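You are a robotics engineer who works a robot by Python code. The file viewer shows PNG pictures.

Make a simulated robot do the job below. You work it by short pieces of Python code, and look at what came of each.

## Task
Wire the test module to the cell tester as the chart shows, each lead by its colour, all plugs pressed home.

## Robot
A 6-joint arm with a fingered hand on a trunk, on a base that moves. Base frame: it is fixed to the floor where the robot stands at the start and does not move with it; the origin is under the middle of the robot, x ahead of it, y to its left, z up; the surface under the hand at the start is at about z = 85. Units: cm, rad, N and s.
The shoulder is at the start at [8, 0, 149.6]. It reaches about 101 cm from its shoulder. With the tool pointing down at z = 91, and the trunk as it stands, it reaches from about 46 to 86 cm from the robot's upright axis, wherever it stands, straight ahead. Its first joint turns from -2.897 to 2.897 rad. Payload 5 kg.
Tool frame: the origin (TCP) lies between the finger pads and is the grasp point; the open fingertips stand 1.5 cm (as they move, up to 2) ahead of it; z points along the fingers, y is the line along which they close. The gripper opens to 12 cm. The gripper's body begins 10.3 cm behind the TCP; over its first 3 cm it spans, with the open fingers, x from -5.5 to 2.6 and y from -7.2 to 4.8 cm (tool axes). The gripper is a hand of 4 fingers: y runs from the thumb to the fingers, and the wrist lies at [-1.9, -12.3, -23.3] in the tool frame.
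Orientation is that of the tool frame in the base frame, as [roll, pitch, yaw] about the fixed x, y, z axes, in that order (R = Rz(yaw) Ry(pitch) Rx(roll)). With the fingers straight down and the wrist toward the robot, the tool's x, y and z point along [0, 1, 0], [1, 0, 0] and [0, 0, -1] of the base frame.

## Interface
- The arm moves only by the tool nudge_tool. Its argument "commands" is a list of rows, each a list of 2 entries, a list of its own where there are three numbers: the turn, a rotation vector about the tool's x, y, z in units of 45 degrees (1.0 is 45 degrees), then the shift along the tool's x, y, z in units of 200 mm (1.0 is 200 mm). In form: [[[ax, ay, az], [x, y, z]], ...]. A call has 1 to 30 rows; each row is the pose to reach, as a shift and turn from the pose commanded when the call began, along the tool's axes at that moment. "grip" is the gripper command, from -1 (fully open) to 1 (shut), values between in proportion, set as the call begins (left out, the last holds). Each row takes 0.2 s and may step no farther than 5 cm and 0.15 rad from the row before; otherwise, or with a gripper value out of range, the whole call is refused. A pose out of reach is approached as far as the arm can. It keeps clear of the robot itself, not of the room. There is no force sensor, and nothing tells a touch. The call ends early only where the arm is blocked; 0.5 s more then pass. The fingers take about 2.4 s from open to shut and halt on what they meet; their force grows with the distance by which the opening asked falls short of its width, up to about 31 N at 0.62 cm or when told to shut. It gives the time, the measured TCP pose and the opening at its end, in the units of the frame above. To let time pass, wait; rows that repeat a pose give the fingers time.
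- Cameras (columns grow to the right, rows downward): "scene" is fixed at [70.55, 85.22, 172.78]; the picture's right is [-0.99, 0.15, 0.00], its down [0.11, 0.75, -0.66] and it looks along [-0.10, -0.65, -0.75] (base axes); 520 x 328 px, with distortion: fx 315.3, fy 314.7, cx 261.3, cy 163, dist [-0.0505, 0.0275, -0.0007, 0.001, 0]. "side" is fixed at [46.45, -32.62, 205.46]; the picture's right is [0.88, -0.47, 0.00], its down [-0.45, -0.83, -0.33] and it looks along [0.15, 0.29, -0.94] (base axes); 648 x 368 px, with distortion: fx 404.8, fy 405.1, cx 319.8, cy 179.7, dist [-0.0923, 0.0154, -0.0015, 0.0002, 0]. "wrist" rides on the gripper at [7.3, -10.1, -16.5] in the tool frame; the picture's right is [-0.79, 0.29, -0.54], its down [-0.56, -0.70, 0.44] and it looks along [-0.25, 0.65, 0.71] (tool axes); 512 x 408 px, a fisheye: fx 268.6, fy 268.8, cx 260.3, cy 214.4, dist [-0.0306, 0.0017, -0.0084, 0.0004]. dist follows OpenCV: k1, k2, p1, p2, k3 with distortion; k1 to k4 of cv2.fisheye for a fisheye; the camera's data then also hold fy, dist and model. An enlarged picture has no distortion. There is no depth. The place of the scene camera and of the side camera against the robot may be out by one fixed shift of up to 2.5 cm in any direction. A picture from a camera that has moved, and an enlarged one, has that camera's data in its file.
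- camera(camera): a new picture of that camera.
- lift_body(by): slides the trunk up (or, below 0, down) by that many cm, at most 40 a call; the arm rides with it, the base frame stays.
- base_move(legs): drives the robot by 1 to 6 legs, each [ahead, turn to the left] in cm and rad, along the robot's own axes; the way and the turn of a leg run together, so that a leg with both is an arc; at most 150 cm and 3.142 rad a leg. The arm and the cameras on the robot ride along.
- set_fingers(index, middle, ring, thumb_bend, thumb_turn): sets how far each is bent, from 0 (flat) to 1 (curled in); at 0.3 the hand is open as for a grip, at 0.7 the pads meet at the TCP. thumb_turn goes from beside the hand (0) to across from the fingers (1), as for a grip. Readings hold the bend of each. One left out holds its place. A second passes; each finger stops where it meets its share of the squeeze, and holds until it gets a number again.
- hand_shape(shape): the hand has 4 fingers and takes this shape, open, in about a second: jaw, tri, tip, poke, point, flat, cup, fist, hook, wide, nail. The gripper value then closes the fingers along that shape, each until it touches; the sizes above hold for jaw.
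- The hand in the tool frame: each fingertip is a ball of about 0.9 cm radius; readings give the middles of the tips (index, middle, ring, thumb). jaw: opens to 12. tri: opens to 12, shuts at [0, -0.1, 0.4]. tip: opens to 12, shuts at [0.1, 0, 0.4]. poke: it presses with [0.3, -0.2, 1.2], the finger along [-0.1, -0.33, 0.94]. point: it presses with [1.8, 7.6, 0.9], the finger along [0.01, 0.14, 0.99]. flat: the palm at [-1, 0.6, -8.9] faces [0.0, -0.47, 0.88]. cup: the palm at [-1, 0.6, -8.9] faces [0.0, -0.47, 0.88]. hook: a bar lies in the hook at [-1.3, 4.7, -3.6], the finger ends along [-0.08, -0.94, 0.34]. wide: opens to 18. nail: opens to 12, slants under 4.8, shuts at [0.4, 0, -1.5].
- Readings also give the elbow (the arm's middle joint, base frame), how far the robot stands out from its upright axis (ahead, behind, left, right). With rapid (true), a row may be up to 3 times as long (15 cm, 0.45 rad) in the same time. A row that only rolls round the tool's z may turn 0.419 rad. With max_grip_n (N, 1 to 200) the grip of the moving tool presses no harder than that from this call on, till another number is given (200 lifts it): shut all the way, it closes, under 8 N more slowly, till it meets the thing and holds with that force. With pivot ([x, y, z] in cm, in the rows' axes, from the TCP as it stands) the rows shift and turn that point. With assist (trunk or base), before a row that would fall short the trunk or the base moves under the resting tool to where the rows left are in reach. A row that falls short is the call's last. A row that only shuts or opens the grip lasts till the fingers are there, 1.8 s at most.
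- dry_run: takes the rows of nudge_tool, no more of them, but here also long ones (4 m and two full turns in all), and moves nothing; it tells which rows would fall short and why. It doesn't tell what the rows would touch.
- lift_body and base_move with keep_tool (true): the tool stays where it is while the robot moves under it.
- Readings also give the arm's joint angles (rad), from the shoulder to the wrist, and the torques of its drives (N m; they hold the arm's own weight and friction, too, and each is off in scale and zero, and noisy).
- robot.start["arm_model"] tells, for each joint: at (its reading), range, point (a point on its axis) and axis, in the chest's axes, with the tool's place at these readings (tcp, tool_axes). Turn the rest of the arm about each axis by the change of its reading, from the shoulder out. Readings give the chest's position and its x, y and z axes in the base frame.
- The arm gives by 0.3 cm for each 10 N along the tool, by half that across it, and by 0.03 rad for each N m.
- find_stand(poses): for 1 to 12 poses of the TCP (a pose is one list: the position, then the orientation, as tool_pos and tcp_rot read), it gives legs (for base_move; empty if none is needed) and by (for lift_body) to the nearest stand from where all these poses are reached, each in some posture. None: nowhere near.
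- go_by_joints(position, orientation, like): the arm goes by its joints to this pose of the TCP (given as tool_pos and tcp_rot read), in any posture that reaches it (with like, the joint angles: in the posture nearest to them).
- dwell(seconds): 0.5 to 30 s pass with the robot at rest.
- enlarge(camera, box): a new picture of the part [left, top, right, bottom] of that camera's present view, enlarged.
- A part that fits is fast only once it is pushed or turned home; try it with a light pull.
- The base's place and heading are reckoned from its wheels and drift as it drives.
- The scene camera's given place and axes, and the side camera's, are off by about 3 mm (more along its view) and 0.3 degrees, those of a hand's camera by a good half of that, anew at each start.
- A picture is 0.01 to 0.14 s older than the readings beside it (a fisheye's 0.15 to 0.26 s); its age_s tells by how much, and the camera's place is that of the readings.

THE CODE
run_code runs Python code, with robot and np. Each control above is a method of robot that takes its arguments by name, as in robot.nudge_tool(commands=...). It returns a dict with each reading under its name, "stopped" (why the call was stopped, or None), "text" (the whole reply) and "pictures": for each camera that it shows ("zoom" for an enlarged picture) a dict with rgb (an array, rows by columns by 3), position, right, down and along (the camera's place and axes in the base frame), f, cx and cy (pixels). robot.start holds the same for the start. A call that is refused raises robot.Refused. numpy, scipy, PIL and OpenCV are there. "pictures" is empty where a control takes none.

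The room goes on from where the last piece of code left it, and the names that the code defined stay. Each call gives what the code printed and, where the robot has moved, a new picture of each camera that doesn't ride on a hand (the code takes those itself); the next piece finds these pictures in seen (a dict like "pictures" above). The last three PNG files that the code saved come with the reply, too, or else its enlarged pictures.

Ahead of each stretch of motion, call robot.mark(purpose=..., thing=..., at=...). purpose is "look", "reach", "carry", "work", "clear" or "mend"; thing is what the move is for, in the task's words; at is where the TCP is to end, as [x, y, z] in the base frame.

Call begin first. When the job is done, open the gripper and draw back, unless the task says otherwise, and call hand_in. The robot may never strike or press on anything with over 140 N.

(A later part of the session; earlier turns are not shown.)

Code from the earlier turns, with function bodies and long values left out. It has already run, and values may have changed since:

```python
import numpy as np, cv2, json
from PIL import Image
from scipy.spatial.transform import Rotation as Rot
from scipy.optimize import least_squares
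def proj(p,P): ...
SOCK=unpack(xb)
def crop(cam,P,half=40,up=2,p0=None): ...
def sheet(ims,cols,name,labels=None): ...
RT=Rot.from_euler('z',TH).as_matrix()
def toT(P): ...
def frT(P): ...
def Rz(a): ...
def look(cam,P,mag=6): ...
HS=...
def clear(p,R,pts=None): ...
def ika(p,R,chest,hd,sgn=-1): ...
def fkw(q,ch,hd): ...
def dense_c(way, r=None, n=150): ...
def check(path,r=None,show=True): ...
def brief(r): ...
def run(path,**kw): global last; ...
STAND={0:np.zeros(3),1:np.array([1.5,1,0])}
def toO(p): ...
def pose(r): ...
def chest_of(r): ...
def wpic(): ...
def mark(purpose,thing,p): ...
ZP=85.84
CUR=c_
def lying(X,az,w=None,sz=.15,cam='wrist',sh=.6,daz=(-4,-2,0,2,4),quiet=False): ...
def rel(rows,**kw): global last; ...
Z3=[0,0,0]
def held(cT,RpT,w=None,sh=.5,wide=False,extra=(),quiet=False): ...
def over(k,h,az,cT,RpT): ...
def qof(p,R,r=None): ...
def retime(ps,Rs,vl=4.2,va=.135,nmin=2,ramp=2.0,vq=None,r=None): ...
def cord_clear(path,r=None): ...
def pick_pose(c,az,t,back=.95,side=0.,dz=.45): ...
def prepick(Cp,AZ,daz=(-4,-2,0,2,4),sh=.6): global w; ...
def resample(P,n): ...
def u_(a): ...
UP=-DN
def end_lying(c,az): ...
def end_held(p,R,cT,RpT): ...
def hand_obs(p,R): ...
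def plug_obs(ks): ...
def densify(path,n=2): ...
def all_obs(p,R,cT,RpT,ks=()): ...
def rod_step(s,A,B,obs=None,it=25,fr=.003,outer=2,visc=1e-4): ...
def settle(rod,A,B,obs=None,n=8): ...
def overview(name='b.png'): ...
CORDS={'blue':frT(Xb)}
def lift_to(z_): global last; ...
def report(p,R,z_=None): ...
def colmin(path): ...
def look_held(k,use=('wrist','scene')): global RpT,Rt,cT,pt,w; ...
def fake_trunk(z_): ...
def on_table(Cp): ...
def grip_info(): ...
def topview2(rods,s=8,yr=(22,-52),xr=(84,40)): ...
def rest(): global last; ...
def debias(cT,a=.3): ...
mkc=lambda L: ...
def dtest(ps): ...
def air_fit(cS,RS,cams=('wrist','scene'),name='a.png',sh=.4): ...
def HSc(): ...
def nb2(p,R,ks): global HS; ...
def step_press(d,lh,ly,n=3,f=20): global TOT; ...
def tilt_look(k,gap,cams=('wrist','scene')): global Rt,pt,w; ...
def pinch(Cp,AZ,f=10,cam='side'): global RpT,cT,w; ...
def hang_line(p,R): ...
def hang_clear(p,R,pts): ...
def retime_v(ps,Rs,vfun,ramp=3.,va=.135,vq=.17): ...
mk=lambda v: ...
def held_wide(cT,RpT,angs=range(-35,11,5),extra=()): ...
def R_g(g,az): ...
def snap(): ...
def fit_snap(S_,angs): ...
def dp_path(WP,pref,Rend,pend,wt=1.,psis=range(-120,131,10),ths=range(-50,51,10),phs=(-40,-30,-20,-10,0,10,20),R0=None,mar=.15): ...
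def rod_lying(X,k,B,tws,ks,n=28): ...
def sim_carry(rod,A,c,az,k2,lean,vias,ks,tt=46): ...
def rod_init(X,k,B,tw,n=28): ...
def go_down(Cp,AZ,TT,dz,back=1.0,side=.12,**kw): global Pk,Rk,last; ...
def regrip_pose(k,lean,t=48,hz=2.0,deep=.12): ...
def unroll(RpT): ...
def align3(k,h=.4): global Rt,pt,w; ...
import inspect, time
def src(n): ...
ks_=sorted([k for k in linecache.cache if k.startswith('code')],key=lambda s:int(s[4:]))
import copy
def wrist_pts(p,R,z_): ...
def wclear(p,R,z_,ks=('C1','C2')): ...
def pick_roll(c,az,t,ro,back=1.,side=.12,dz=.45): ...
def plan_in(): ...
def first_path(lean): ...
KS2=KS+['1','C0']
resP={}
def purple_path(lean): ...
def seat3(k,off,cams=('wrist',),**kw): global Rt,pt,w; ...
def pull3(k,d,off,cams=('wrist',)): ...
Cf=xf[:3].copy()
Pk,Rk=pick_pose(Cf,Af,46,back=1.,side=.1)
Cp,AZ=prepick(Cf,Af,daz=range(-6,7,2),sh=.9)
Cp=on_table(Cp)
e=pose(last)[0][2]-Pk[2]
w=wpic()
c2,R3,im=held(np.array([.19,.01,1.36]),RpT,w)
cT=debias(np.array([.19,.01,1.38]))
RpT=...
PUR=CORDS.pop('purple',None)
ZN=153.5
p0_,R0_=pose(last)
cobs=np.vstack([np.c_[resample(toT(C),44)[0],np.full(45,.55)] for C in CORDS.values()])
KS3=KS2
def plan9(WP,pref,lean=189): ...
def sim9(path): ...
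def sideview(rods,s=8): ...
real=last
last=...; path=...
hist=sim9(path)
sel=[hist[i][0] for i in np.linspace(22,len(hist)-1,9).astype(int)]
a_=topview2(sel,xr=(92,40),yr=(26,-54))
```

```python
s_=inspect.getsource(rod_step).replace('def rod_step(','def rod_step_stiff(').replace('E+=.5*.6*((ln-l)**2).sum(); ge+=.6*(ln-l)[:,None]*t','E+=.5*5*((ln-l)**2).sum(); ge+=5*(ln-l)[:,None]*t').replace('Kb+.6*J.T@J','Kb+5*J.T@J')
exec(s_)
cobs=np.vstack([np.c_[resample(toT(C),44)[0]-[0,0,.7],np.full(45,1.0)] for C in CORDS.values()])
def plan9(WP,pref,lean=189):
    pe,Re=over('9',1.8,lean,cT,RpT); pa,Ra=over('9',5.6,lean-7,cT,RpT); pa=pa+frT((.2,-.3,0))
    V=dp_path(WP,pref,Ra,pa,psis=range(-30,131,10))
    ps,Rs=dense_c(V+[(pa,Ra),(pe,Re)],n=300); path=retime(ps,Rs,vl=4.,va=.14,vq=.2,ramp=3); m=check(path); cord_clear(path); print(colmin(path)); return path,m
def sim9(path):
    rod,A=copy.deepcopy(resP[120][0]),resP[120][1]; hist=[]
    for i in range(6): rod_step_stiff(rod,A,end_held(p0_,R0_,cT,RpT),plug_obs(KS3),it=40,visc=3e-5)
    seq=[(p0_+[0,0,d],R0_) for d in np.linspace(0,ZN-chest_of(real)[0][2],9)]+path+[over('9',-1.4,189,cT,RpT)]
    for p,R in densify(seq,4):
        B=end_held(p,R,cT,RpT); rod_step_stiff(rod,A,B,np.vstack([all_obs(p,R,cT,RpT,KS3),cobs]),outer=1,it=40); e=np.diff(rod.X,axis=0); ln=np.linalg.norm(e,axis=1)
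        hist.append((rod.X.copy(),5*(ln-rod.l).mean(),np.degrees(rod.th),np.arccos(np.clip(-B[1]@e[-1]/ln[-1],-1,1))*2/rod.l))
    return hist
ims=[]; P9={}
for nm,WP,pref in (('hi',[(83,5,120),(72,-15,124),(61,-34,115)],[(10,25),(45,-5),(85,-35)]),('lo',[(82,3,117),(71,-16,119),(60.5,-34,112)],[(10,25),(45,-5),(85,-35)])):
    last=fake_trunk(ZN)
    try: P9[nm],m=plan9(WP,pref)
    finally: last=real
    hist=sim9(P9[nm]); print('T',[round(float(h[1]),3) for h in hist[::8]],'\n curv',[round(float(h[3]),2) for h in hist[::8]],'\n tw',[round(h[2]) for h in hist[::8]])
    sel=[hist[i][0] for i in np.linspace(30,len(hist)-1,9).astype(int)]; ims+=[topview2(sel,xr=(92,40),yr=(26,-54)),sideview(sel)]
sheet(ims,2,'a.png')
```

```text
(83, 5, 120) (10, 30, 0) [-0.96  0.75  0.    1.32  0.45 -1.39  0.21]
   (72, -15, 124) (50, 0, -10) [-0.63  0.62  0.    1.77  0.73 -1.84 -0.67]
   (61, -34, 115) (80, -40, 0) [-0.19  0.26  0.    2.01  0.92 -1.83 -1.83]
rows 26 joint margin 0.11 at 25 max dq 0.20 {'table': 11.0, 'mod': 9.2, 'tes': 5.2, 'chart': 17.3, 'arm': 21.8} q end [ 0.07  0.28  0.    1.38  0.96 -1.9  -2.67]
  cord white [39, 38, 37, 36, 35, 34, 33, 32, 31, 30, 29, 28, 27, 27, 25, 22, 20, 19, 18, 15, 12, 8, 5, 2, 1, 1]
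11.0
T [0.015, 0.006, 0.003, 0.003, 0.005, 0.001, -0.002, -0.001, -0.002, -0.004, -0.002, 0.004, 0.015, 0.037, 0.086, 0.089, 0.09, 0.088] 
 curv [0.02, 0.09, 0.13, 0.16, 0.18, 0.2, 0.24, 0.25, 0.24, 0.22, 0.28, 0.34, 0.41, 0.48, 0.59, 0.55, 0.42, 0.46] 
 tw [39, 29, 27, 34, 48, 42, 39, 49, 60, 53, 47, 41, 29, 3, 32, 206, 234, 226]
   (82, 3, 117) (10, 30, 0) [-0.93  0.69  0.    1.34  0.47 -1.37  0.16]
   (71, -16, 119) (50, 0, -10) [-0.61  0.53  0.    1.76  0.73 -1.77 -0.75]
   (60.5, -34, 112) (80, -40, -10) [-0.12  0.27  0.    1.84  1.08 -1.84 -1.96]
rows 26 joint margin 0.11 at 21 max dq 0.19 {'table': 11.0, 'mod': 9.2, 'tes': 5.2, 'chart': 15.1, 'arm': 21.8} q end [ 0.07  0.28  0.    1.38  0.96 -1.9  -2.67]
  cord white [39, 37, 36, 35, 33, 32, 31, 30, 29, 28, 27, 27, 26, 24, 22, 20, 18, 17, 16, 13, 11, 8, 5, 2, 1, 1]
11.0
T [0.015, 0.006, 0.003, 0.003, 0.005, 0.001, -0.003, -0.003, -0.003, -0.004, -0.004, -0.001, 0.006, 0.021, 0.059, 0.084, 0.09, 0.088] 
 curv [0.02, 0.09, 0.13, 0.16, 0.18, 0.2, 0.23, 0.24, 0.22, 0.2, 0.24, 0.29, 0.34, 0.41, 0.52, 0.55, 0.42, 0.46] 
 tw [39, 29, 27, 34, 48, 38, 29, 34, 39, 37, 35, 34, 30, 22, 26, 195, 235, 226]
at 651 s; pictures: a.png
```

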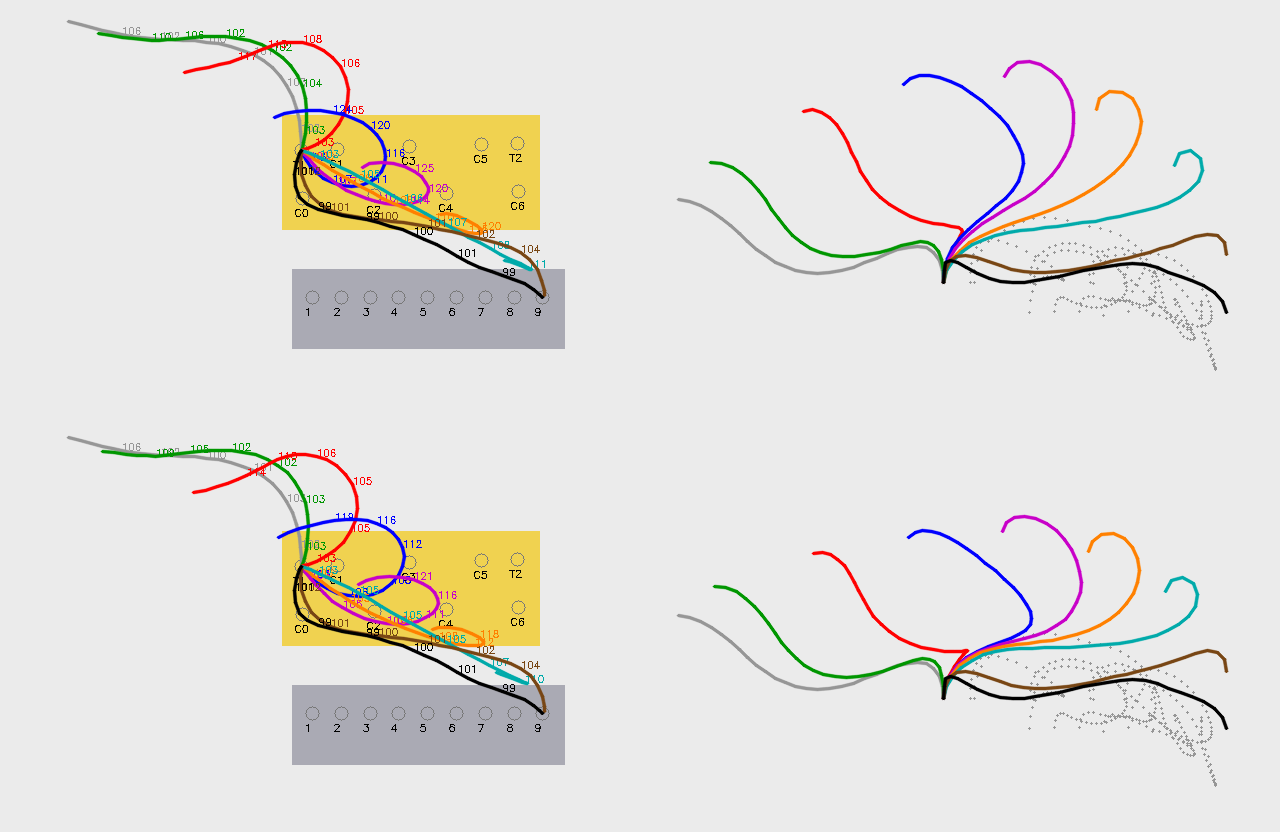

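```python
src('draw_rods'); import linecache
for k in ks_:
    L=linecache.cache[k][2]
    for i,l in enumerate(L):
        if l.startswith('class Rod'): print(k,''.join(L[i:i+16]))
A=resP[120][1]; A=(A[0]*0+toT(SOCK['T1'])+[0,0,3.9],UP,u_(116)); rods=[]
rod=copy.deepcopy(resP[120][0]); B0=end_lying((89.78,19.61),74.5)
for i in range(10): rod_step_stiff(rod,A,B0,plug_obs(KS3),it=50,visc=3e-5)
print(np.degrees(rod.th)); rods.append(copy.deepcopy(rod)); sg=None
for s in (1,-1):
    r2=copy.deepcopy(rod); rod_step_stiff(r2,A,(B0[0],B0[1],Rot.from_rotvec(B0[1]*s*.2).apply(B0[2])),None,it=2,outer=1)
    if r2.th<rod.th: sg=s
for a in np.arange(10,181,10):
    B=(B0[0],B0[1],Rot.from_rotvec(B0[1]*sg*np.radians(a)).apply(B0[2]))
    for i in range(2 if a%90 else 8): rod_step_stiff(rod,A,B,plug_obs(KS3),it=50,visc=3e-5)
    if a%90==0: rods.append(copy.deepcopy(rod)); print(a,np.degrees(rod.th))
ims=[]
for cam in ('side','scene'):
    z=look(cam,frT([81,-5,94]),4); im=cv2.resize(z['rgb'],None,fx=1.4,fy=1.4)
    for r_,c in zip(rods,((255,0,0),(0,200,0),(0,120,255))):
        for u in proj(z,r_.X@RT.T): cv2.circle(im,(int(u[0]*1.4),int(u[1]*1.4)),2,c,-1)
    ims.append(im[:457,:728] if cam=='scene' else im[30:487,90:818])
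sheet(ims,2,'a.png')
```

```text
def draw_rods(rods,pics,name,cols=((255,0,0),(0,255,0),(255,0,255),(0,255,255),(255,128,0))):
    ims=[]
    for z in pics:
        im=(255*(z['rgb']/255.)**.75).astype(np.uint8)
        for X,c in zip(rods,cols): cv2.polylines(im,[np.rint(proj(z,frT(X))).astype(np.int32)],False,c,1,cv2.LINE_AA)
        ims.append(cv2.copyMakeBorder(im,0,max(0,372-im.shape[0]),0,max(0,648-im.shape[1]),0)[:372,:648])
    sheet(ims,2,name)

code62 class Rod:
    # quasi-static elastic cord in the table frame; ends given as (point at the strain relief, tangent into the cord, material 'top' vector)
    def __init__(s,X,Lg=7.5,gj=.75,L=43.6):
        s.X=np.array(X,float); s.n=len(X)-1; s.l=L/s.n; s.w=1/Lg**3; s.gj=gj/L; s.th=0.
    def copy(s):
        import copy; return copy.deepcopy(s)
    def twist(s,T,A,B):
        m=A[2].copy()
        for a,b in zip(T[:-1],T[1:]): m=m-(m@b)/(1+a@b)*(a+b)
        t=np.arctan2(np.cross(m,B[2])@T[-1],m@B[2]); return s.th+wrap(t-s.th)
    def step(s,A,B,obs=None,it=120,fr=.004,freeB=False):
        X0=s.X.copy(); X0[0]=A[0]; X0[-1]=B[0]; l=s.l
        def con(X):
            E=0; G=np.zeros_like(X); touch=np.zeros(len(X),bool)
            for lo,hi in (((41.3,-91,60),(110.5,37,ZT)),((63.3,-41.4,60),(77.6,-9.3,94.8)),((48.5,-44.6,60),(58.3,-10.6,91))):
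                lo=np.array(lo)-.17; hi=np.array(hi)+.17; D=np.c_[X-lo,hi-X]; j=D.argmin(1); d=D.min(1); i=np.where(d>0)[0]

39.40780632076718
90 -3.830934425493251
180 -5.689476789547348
at 651 s; pictures: a.png
```

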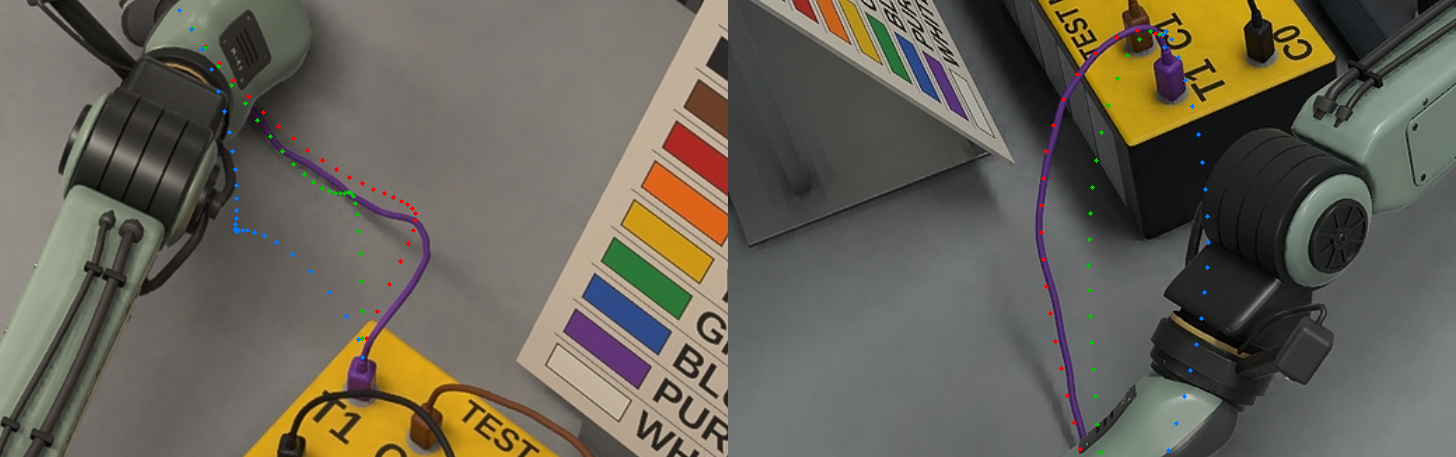

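```python
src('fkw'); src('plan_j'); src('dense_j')
ika.__defaults__=(1,)
try:
    for da in (0,6,9,12):
        v=pick_pose(Cf,74.5+da,47,back=.97); print(da,report(*v)[:64],report(v[0]-v[1][:,2]*1.6+[0,0,1.2],v[1])[:60])
    print(report(*over('9',-1.4,189,cT,RpT),ZN)[:64])
finally: ika.__defaults__=(-1,)
print(robot.start['arm_model'].keys() if isinstance(robot.start['arm_model'],dict) else type(robot.start['arm_model']))
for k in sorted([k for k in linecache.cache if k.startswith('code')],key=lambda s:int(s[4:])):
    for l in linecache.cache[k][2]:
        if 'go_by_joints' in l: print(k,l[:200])
```

```text
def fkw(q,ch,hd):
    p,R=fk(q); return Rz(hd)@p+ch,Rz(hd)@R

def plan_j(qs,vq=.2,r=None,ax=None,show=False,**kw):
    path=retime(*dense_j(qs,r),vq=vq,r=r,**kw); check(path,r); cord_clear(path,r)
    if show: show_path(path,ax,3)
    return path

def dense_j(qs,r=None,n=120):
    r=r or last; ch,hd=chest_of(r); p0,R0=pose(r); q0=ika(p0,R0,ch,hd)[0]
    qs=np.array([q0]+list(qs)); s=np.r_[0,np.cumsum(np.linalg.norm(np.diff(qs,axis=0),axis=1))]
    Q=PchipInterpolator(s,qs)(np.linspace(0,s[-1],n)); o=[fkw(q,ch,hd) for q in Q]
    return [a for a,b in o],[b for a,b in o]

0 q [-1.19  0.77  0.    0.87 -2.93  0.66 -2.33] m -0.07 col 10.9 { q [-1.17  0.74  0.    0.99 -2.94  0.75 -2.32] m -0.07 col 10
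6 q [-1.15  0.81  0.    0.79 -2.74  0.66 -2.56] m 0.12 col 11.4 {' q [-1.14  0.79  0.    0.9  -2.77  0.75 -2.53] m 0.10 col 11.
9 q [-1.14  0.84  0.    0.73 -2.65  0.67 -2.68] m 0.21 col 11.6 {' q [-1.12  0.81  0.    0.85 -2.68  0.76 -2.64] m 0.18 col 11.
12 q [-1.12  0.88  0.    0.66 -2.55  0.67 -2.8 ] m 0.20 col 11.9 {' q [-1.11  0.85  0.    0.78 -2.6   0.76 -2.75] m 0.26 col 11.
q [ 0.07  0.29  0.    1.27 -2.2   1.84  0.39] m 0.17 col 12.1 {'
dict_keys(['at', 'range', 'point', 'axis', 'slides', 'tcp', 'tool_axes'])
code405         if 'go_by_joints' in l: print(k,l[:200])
at 651 s; pictures: none, as the robot has not moved
```

```python
def plan9f(WP,fr,lean=189):
    # flipped wrist: orientation from joint interpolation, position from the way points
    ch,hd=chest_of(last); pe,Re=over('9',1.8,lean,cT,RpT); pa,Ra=over('9',5.6,lean-5,cT,RpT); pa=pa+frT((.2,-.3,0))
    q0=qof(*pose(last)); q1=qof(pa,Ra); V=[]
    for P,f in zip(WP,fr):
        q=q0+(q1-q0)*np.array([f[0]]*4+[f[0],f[1],f[2]]); idx=[0,1,3]
        def e(v):
            q[idx]=v; return fkw(q,ch,hd)[0]-frT(P)
        e(least_squares(e,q[idx].copy()).x); p,R=fkw(q,ch,hd); V.append((p,R)); print('  ',toT(p).round(1),q.round(2),'pin',toT(R@RpT[:,0]).round(2))
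    ps,Rs=dense_c(V+[(pa,Ra),(pe,Re)],n=300); path=retime(ps,Rs,vl=4.,va=.14,vq=.2,ramp=3); m=check(path); cord_clear(path); print(colmin(path)); return path,m
def sim9(path,p0,R0):
    rod=copy.deepcopy(rods[0]); hist=[]
    for i in range(4): rod_step_stiff(rod,A,end_held(p0,R0,cT,RpT),plug_obs(KS3),it=40,visc=3e-5)
    seq=[(p0+[0,0,d],R0) for d in np.linspace(0,ZN-chest_of(real)[0][2],9)]+path+[over('9',-1.4,189,cT,RpT)]
    for p,R in densify(seq,3):
        B=end_held(p,R,cT,RpT); ho=hand_obs(p,R); rod_step_stiff(rod,A,B,np.vstack([all_obs(p,R,cT,RpT,KS3),cobs]),outer=1,it=40); e=np.diff(rod.X,axis=0); ln=np.linalg.norm(e,axis=1)
        kb=np.cross(-B[1],e[-1]/ln[-1])*2/rod.l
        hist.append((rod.X.copy(),5*(ln-rod.l).mean(),np.degrees(rod.th),np.linalg.norm(kb),kb@toT(R[:,1]),(np.linalg.norm(rod.X[:-2,None]-ho[None,:,:3],axis=2)-ho[:,3]).min()))
    return hist
def tell(hist,st=6):
    for nm,i,d in (('T',1,3),('tw',2,0),('curv',3,2),('pitch m',4,2),('hand',5,1)): print(nm,[round(float(h[i]),d) for h in hist[::st]])
real=last; pf,Rf=pick_pose(Cf,82.5,47,back=.97); ika.__defaults__=(1,)
try:
    f_=dict(last); f_['tool_pos']=list(toO(pf)); f_['tcp_rot']=list(Rot.from_matrix(Rz(-STAND[CUR][2])@Rf).as_euler('xyz')); last=f_; last=fake_trunk(ZN)
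    pathf,m=plan9f([(84,5,118),(72,-15,120),(61,-33,113)],[(.22,.2,.25),(.52,.5,.55),(.82,.82,.85)])
finally: last=real; ika.__defaults__=(-1,)
hist=sim9(pathf,pf,Rf); tell(hist)
sel=[hist[i][0] for i in np.linspace(22,len(hist)-1,9).astype(int)]; sheet([topview2(sel,xr=(92,40),yr=(26,-54)),sideview(sel)],2,'a.png')
```

```text
[ 84.   5. 118.] [-0.95  0.44  0.    1.46 -2.56  0.91 -1.82] pin [0.59 0.65 0.48]
   [ 72. -15. 120.] [-0.6   0.12  0.    1.99 -2.4   1.28 -0.84] pin [ 0.97 -0.1   0.23]
   [ 61. -33. 113.] [-0.17  0.07  0.    2.06 -2.24  1.68  0.14] pin [ 0.6  -0.46 -0.65]
rows 34 joint margin 0.10 at 30 max dq 0.13 {'table': 11.0, 'mod': 9.2, 'tes': 5.2, 'chart': 15.0, 'arm': 21.8} q end [ 0.07  0.28  0.    1.38 -2.18  1.9   0.47]
  cord white [38, 37, 36, 34, 33, 32, 31, 30, 29, 29, 28, 28, 26, 25, 24, 23, 23, 23, 22, 20, 19, 18, 18, 17, 16, 14, 12, 10, 8, 6, 4, 2, 1, 1]
8.9
T [0.016, 0.007, 0.004, 0.004, 0.007, 0.004, 0.001, -0.002, -0.005, -0.007, -0.006, -0.005, -0.003, -0.003, -0.003, -0.003, -0.005, -0.006, -0.007, -0.008, -0.01, -0.011]
tw [41.0, 32.0, 32.0, 39.0, 54.0, 49.0, 34.0, 16.0, -3.0, -21.0, -10.0, 5.0, 17.0, 25.0, 29.0, 30.0, 28.0, 25.0, 18.0, 7.0, -2.0, -5.0]
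curv [0.03, 0.08, 0.13, 0.16, 0.18, 0.18, 0.18, 0.2, 0.23, 0.25, 0.18, 0.08, 0.1, 0.15, 0.19, 0.21, 0.22, 0.23, 0.22, 0.21, 0.17, 0.15]
pitch m [0.01, 0.08, 0.12, 0.15, 0.17, 0.17, 0.18, 0.18, 0.16, 0.18, 0.18, 0.07, 0.01, -0.01, -0.01, -0.02, -0.01, 0.0, 0.03, 0.06, 0.08, 0.09]
hand [0.4, 1.0, 1.3, 1.4, 1.5, 1.5, 1.6, 1.6, 1.7, 1.8, 1.6, 1.1, 0.6, 0.3, 0.3, 0.3, 0.3, 0.4, 0.8, 1.0, 1.2, 1.3]
at 651 s; pictures: a.png
```

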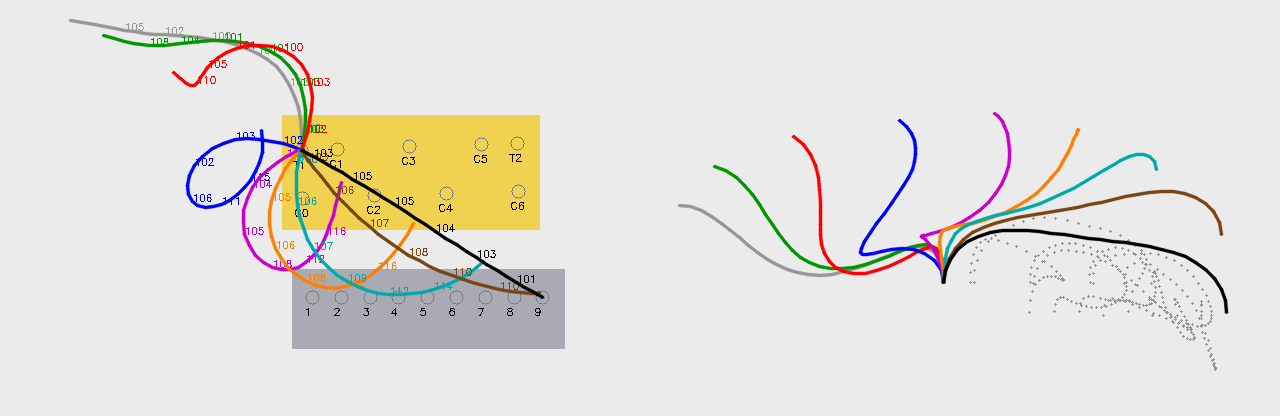

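```python
p_,R_=pose(last); ch,hd=chest_of(last); CORDS['purple']=PUR
pA=p_+frT((-1.2,-1.2,7)); qa_=ika(pA,R_,ch,hd,-1)[0]
Pk,Rk=pick_pose(Cf,83.,47,back=.97); pB=Pk+frT((-.6,-2.2,7)); qb_,mb,_=ika(pB,Rk,ch,hd,1); print(qa_.round(2),qb_.round(2),mb)
for f in np.linspace(0,1,11):
    q=qa_+(qb_-qa_)*f; p,R=fkw(q,ch,hd); pts=ika(p,R,ch,hd)[2]; Ah=np.c_[HS[:,:3]@R.T+p,HS[:,3]]
    print('%.1f'%f,toT(p).round(1),clear(p,R,pts),{k:round(float((np.linalg.norm(Ah[:,None,:3]-CORDS[k][None],axis=2)-Ah[:,3:]).min()),1) for k in ('purple','black','brown')})
out=retime(*dense_c([(p_-R_[:,2]*1.6+[0,0,1.2],R_),(pA,R_)]),vl=2.6,ramp=1.5); check(out); cord_clear(out)
```

```text
[-1.17  0.74  0.    1.13  0.19 -0.89  0.84] [-1.11  0.79  0.    1.03 -2.74  0.9  -2.55] 0.12281362592033673
0.0 [88.6 17.6 93.5] {'table': 7.9, 'mod': 13.4, 'tes': 21.1, 'chart': 20.9, 'arm': 4.8} {'purple': 6.6, 'black': 12.9, 'brown': 16.2}
0.1 [93.2 11.7 94.6] {'table': 8.3, 'mod': 13.2, 'tes': 21.0, 'chart': 17.7, 'arm': 4.8} {'purple': 8.0, 'black': 12.6, 'brown': 15.9}
0.2 [96.8  6.3 98.2] {'table': 11.2, 'mod': 12.9, 'tes': 21.0, 'chart': 16.5, 'arm': 4.8} {'purple': 10.3, 'black': 12.4, 'brown': 15.6}
0.3 [ 98.9   2.7 103.8] {'table': 12.2, 'mod': 12.7, 'tes': 20.9, 'chart': 16.7, 'arm': 4.8} {'purple': 10.0, 'black': 12.2, 'brown': 15.2}
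0.4 [ 99.3   2.1 110.2] {'table': 12.2, 'mod': 10.2, 'tes': 20.9, 'chart': 15.1, 'arm': 4.8} {'purple': 8.1, 'black': 11.9, 'brown': 14.9}
0.5 [ 98.4   4.6 115.5] {'table': 15.8, 'mod': 9.3, 'tes': 20.9, 'chart': 12.1, 'arm': 4.8} {'purple': 5.3, 'black': 11.7, 'brown': 14.3}
0.6 [ 96.4   9.7 117.9] {'table': 18.0, 'mod': 12.0, 'tes': 20.9, 'chart': 11.7, 'arm': 4.8} {'purple': 8.1, 'black': 11.5, 'brown': 14.2}
0.7 [ 94.2  15.4 116.2] {'table': 18.1, 'mod': 11.8, 'tes': 20.9, 'chart': 15.2, 'arm': 4.8} {'purple': 8.5, 'black': 11.3, 'brown': 13.9}
0.8 [ 92.1  19.6 110.4] {'table': 15.9, 'mod': 11.6, 'tes': 21.0, 'chart': 18.1, 'arm': 4.9} {'purple': 8.2, 'black': 11.1, 'brown': 13.6}
0.9 [ 90.4  20.2 102. ] {'table': 12.4, 'mod': 11.4, 'tes': 21.0, 'chart': 17.7, 'arm': 4.9} {'purple': 7.8, 'black': 10.9, 'brown': 13.3}
1.0 [89.1 16.4 93.3] {'table': 7.7, 'mod': 11.2, 'tes': 21.0, 'chart': 17.3, 'arm': 4.9} {'purple': 6.5, 'black': 10.7, 'brown': 13.1}
rows 5 joint margin 0.85 at 0 max dq 0.09 {'table': 1.5, 'mod': 10.2, 'tes': 18.6, 'chart': 19.4, 'arm': 4.4} q end [-1.17  0.74  0.    1.13  0.19 -0.89  0.84]
  cord purple [1, 2, 4, 6, 7]
at 651 s; pictures: none, as the robot has not moved
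```

```python
mark('mend','purple lead, free plug: grip anew so that the cord is not twisted',Pk)
run([(p_,R_)]*2+out,grip=.55,max_grip_n=8)
if not last['stopped']:
    try:
        last=robot.go_by_joints(position=[float(a) for a in toO(pB)],orientation=[float(a) for a in Rot.from_matrix(Rz(-STAND[CUR][2])@Rk).as_euler('xyz')],like=[float(a) for a in qb_]); brief(last); print(last['text'][:400])
        if last['joint angles'][5]>0: ika.__defaults__=(1,)
        print(qof(*pose(last)).round(3),chest_of(last)[0][2]); w=wpic(); c_p,az_p,im=lying(Cf,74.5,w,sz=.1,daz=range(-6,7,2),sh=1.2); print(toT(on_table(c_p))); sheet([im,cv2.resize(w['rgb'],(452,360))[:,:360]],2,'a.png')
    except robot.Refused as e: print('refused',e)
```

```text
t 653.8 T [88.43 17.66 93.41] gap 2.66 tips [0.05, 2.31, 0.5] [-0.01, -2.41, 0.31] q [-1.171, 0.738, 0.0, 1.138, 0.19, -0.894, 0.836] stopped None
  err [-0.14  0.05 -0.07] [-0.002 -0.     0.001]
t 661.1 T [89.11 16.28 93.28] gap 2.7 tips [0.05, 2.31, 0.5] [-0.01, -2.41, 0.31] q [-1.108, 0.789, 0.0, 1.035, -2.738, 0.899, -2.552] stopped None
t: 661.1
tool_pos: [76.48, 45.45, 93.28]
tcp_rot: [3.137, -0.825, 1.814]
finger_gap: 2.7
shape: tip
bend: [0.6, 0.93, 0.95, 0.6, 1.0]
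fingertips: [[0.05, 2.31, 0.5], [-1.13, -0.34, -5.58], [-3.32, -0.85, -6.59], [-0.01, -2.41, 0.31]]
joint angles: [-1.108, 0.789, 0.0, 1.035, -2.738, 0.899, -2.552]
joint torques: [0.35, 28.73, -0.8, 11.48, 0.86, -1.64, 0.09]
elbow: [41.39, 4.36, 102.7]
trunk travel
[-1.107  0.79   0.     1.031 -2.733  0.897 -2.556] 128.83
lying T [89.54 19.37 85.86] az 73.6 rms 0.64 score 0.55
[89.545 19.374 85.84 ]
at 661 s; pictures: scene, side, a.png
```

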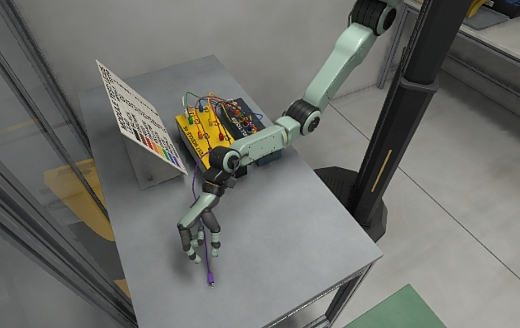

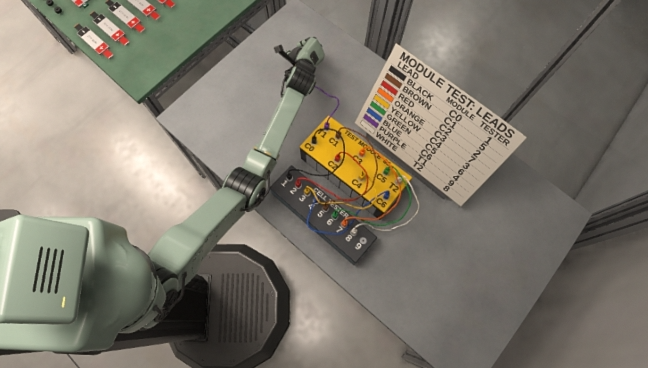

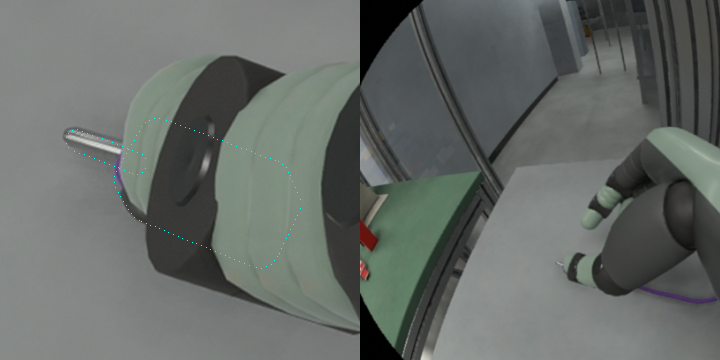

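```python
Pk,Rk=pick_pose(frT([89.6,19.45,ZP]),82.,47,back=.97,side=.05); pre=Pk-Rk[:,2]*1.6+[0,0,1.0]
path=retime(*dense_c([(pre,Rk)]),vl=2.2,ramp=1.5); check(path+[(Pk,Rk)]); print(dtest(path+[(Pk,Rk)]))
mark('reach','purple lead, free plug',Pk); run(path); rest(); print(last['joint torques'])
Cp,AZ=prepick(frT([89.6,19.45,ZP]),74.5,daz=range(-6,7,2),sh=.9); print(toT(on_table(Cp)))
# true place of the fingertips from the scene camera
p_,R_=pose(last); z=look('scene',p_,6); im=cv2.resize(z['rgb'],None,fx=2.5,fy=2.5); T_=np.array(last['fingertips'])[[0,3]]@R_.T+p_
for C in T_:
    uv=proj(z,C)[0]*2.5; cv2.circle(im,(int(uv[0]),int(uv[1])),int(2.5*z['f']*.9/((C-z['position'])@z['along'])),(255,0,255),1,cv2.LINE_AA)
Image.fromarray(im[150:700,400:900]).save('b.png')
```

```text
rows 5 joint margin 0.13 at 0 max dq 0.11 {'table': 0.7, 'mod': 8.2, 'tes': 18.4, 'chart': 16.6, 'arm': 4.4} q end [-1.14  0.82  0.    0.78 -2.7   0.67 -2.62]
every row is in reach
t 662.3 T [89.33 17.41 88.36] gap 2.7 tips [0.05, 2.31, 0.5] [-0.01, -2.41, 0.31] q [-1.127, 0.794, 0.0, 0.887, -2.723, 0.763, -2.588] stopped None
  err [-0.02  0.08 -0.02] [-0.003  0.002  0.002]
[0.32, 28.6, -0.71, 11.55, 0.82, -1.66, 0.09]
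lying T [89.91 19.88 85.71] az 78.0 rms 0.69 score 0.80
[89.83 19.82 85.84]
at 663 s; pictures: scene, side, a.png, b.png
```

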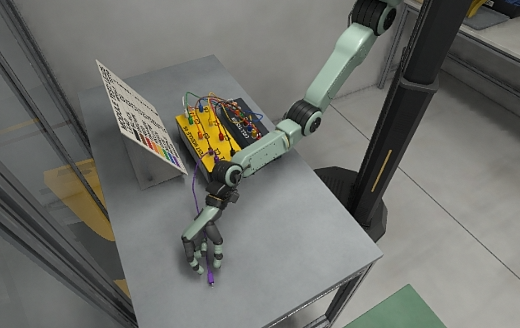

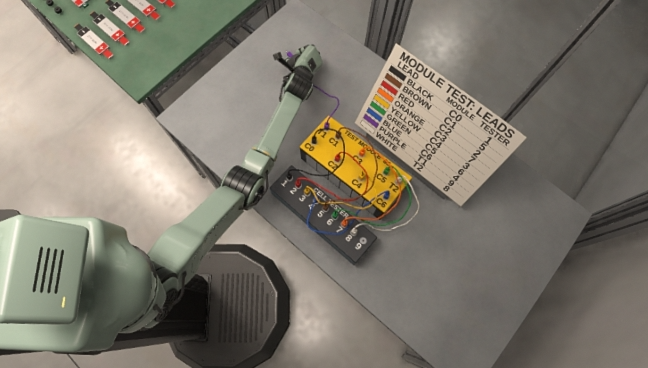

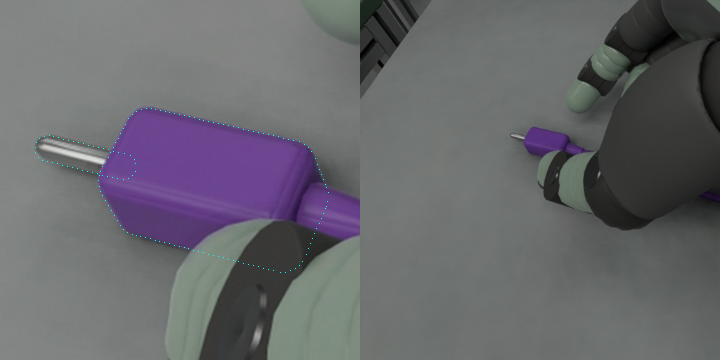

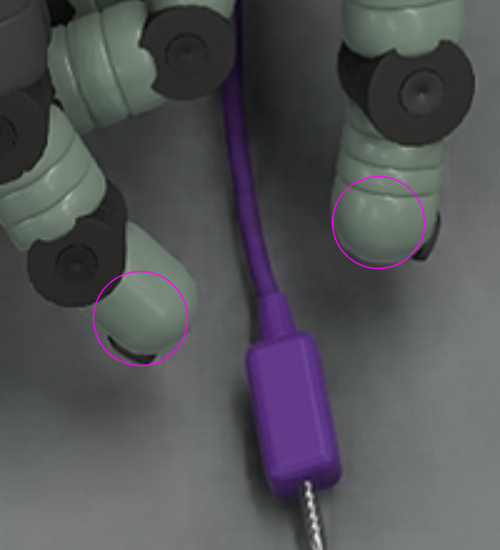

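```python
Cp=on_table(Cp); go_down(Cp,81.,47,.42,back=.95,side=.05); e=pose(last)[0][2]-Pk[2]; print(e)
if e<.28:
    p_,R_=pose(last); rel([(Z3,R_.T@np.array([0,0,max(0,e-.15)]))]*2,grip=1,max_grip_n=10); rest(); brief(last); print(last['joint torques'])
    S1=snap(); c_,R2,im=fit_snap(S1,(40,44,48)); q=crop('scene',p_,44,5); sheet([im,q['rgb'][:510,:510]],2,'a.png')
```

```text
t 663.9 T [89.68 18.75 86.44] gap 2.7 tips [0.05, 2.31, 0.5] [0.14, -2.29, 0.34] q [-1.152, 0.822, 0.0, 0.775, -2.735, 0.668, -2.574] stopped None
  err [-0.05 -0.12  0.18] [-0.002  0.003 -0.002]
  tq [-1.1, 26.89, -0.55, 10.2, 0.5, -1.32, -0.01]
0.1799999999999926
t 665.4 T [89.67 18.86 86.38] gap 1.05 tips [0.19, 1.2, 0.56] [0.22, -1.62, 0.31] q [-1.154, 0.822, 0.0, 0.775, -2.737, 0.668, -2.571] stopped None
  tq [0.72, 27.7, -0.6, 10.02, 0.31, -1.48, -0.02]
t 665.9 T [89.68 18.85 86.38] gap 1.07 tips [0.19, 1.2, 0.56] [0.22, -1.62, 0.31] q [-1.154, 0.82, 0.0, 0.775, -2.738, 0.667, -2.571] stopped None
[0.66, 27.25, -0.78, 10.15, 0.41, -1.39, -0.02]
t 665.9 [ 0.16 -0.11  1.4 ] pitch 48.7 yaw -2.2 roll 3.7 rms 0.58 sc 0.74 tips [[-0.55, -1.41, 0.44], [-0.61, 1.42, 0.44]]
at 666 s; pictures: scene, side, a.png
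```

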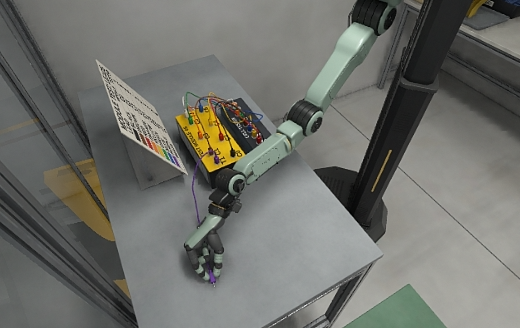

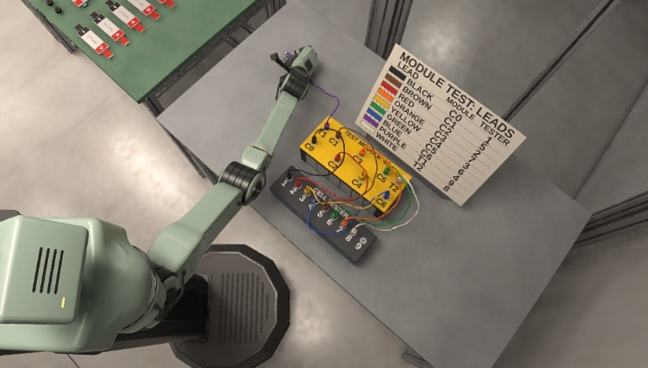

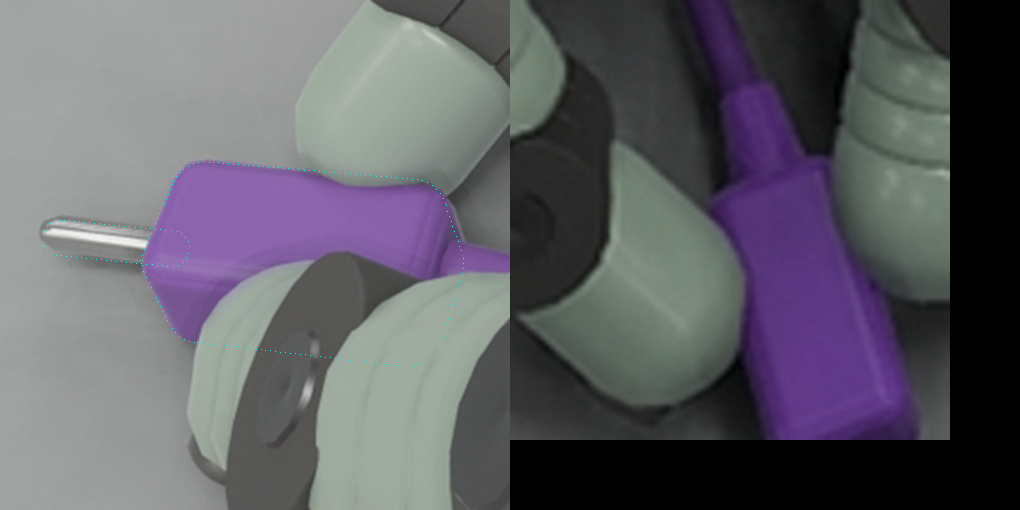

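```python
cT,RpT=debias(c_),Rot.from_rotvec([0,np.radians(1.5),0]).as_matrix()@R2; CORDS.pop('purple',None); real=last; p0_,R0_=pose(last)
WP9=[(84,5,120),(72.5,-15,124),(61,-33,115)]; FR9=[(.22,.2,.25),(.52,.5,.55),(.82,.82,.85)]
def plan9g():
    global retime
    r0=retime
    try:
        retime=lambda ps,Rs,**kw:r0(ps,Rs,vl=4.3,va=.149,vq=.22,ramp=2.2)
        return plan9f(WP9,FR9)
    finally: retime=r0
last=fake_trunk(ZN)
try: pathf,m=plan9g()
finally: last=real
print(nb2(*over('9',-1.4,189,cT,RpT),['8']),report(*over('9',-1.4,189,cT,RpT),ZN)[:64])
hist=sim9(pathf,p0_,R0_); tell(hist)
sel=[hist[i][0] for i in np.linspace(22,len(hist)-1,9).astype(int)]; sheet([topview2(sel,xr=(92,40),yr=(26,-54)),sideview(sel)],2,'a.png')
```

```text
[ 84.   5. 120.] [-0.96  0.44  0.    1.52 -2.6   0.91 -1.77] pin [0.58 0.64 0.5 ]
   [ 72.5 -15.  124. ] [-0.61  0.15  0.    2.05 -2.42  1.29 -0.81] pin [ 0.95 -0.11  0.3 ]
   [ 61. -33. 115.] [-0.17  0.07  0.    2.11 -2.24  1.68  0.16] pin [ 0.62 -0.49 -0.61]
rows 31 joint margin 0.10 at 27 max dq 0.15 {'table': 11.1, 'mod': 9.2, 'tes': 5.2, 'chart': 16.1, 'arm': 21.8} q end [ 0.07  0.29  0.    1.37 -2.18  1.9   0.48]
  cord white [38, 37, 35, 33, 32, 31, 30, 30, 29, 29, 29, 28, 27, 26, 25, 25, 24, 23, 22, 20, 19, 18, 17, 15, 13, 10, 8, 6, 3, 1, 1]
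9.1
{'8': 0.5} q [ 0.07  0.29  0.    1.27 -2.2   1.85  0.4 ] m 0.16 col 12.1 {'
T [0.016, 0.007, 0.005, 0.005, 0.007, 0.004, 0.0, -0.003, -0.006, -0.007, -0.005, -0.003, -0.002, -0.002, -0.002, -0.004, -0.005, -0.007, -0.008, -0.011, -0.01]
tw [42.0, 33.0, 33.0, 40.0, 54.0, 47.0, 32.0, 15.0, -2.0, -6.0, 16.0, 32.0, 40.0, 42.0, 40.0, 35.0, 28.0, 18.0, 5.0, -4.0, -5.0]
curv [0.03, 0.08, 0.13, 0.16, 0.18, 0.18, 0.19, 0.21, 0.23, 0.21, 0.11, 0.11, 0.15, 0.19, 0.21, 0.23, 0.23, 0.22, 0.2, 0.16, 0.15]
pitch m [0.02, 0.08, 0.13, 0.15, 0.17, 0.18, 0.18, 0.18, 0.18, 0.2, 0.1, 0.04, 0.02, 0.01, 0.0, 0.0, 0.02, 0.04, 0.07, 0.09, 0.09]
hand [0.4, 1.0, 1.3, 1.5, 1.5, 1.6, 1.6, 1.6, 1.7, 1.7, 1.3, 0.9, 0.6, 0.5, 0.5, 0.4, 0.6, 0.9, 1.1, 1.3, 1.3]
at 666 s; pictures: a.png
```

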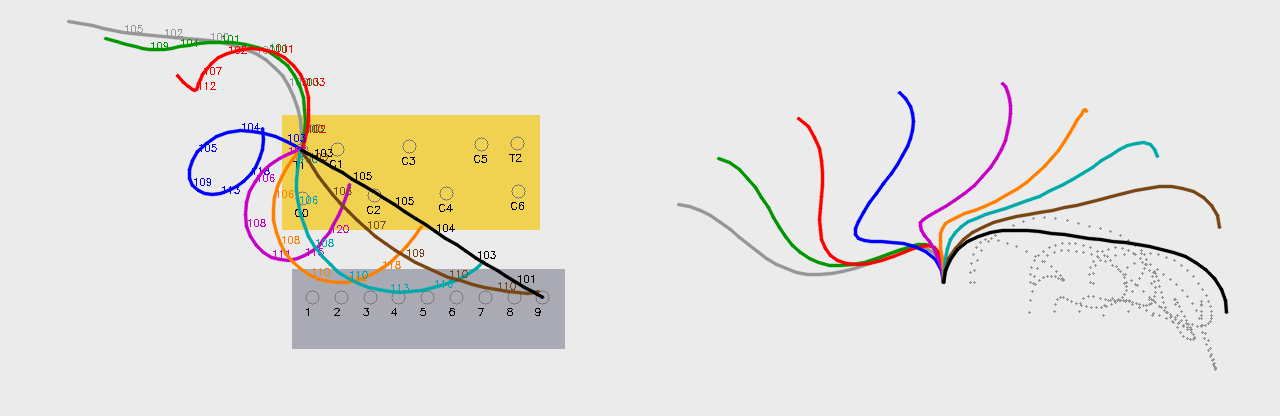

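```python
def plan9g(ramp):
    global retime
    r0=retime
    try:
        retime=lambda ps,Rs,**kw:r0(ps,Rs,vl=4.5,va=.149,vq=.22,ramp=ramp)
        return plan9f(WP9,FR9)
    finally: retime=r0
mark('carry','purple lead to tester socket 9',pathf[-1][0]); lift_to(ZN)
pathf,m=plan9g(1.8); t1_=dtest(pathf[:17]); print(len(pathf),t1_,'|',dtest(pathf[:30]))
if m>.05 and t1_.startswith('every'):
    run(pathf,grip=1,max_grip_n=12); rest(); look_held('9',None); grip_info(); overview('b.png')
```

```text
t 669.6 T [ 89.76  18.76 110.78] gap 0.97 tips [0.19, 1.2, 0.56] [0.04, -1.72, 0.32] q [-1.152, 0.82, 0.0, 0.784, -2.742, 0.674, -2.567] stopped None
   [ 84.   5. 120.] [-0.96  0.44  0.    1.53 -2.61  0.92 -1.77] pin [0.58 0.64 0.51]
   [ 72.5 -15.  124. ] [-0.6   0.15  0.    2.06 -2.42  1.29 -0.8 ] pin [ 0.95 -0.11  0.3 ]
   [ 61. -33. 115.] [-0.17  0.08  0.    2.12 -2.24  1.69  0.16] pin [ 0.62 -0.49 -0.61]
rows 31 joint margin 0.09 at 27 max dq 0.14 {'table': 11.1, 'mod': 9.2, 'tes': 5.2, 'chart': 16.1, 'arm': 21.7} q end [ 0.07  0.29  0.    1.38 -2.17  1.91  0.49]
  cord white [38, 36, 34, 33, 32, 31, 30, 30, 29, 29, 29, 28, 26, 26, 25, 25, 24, 23, 22, 20, 19, 18, 17, 15, 13, 11, 8, 6, 4, 1, 1]
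9.1
31 every row is in reach | would fall short: row 23, 24, 25, 26, 27, 28, 29, 30 (row 23: joint 6 at its end (1 is at the shoulder); short by 1.5 cm and 3.159 rad; another postur
t 676.9 T [ 54.02 -41.53  96.39] gap 0.86 tips [0.19, 1.2, 0.56] [0.22, -1.57, 0.28] q [0.07, 0.279, 0.0, 1.379, -2.169, 1.906, 0.485] stopped None
  err [-0.15  0.2  -0.22] [ 0.003  0.    -0.003]
locate dT [-0.09  0.09 -0.02] [0. 0. 0.] {'9': 0.0}
refit c [ 0.27 -0.31  1.2 ] moved [ 0.02 -0.06  0.04] pitch 45.9 yaw -0.1 rms 0.68 score 0.73
tip - socket (T) [-0.28  0.35  1.51] axis [-0.028  0.036 -0.999]
model: wrist tip [174. 225.] side back [780. 228.] scene tip ball [1261.  316.]
tips in plug frame [[-0.52, -1.5, 0.43], [-0.56, 1.26, 0.47]]
at 677 s; pictures: scene, side, a.png, b.png
```

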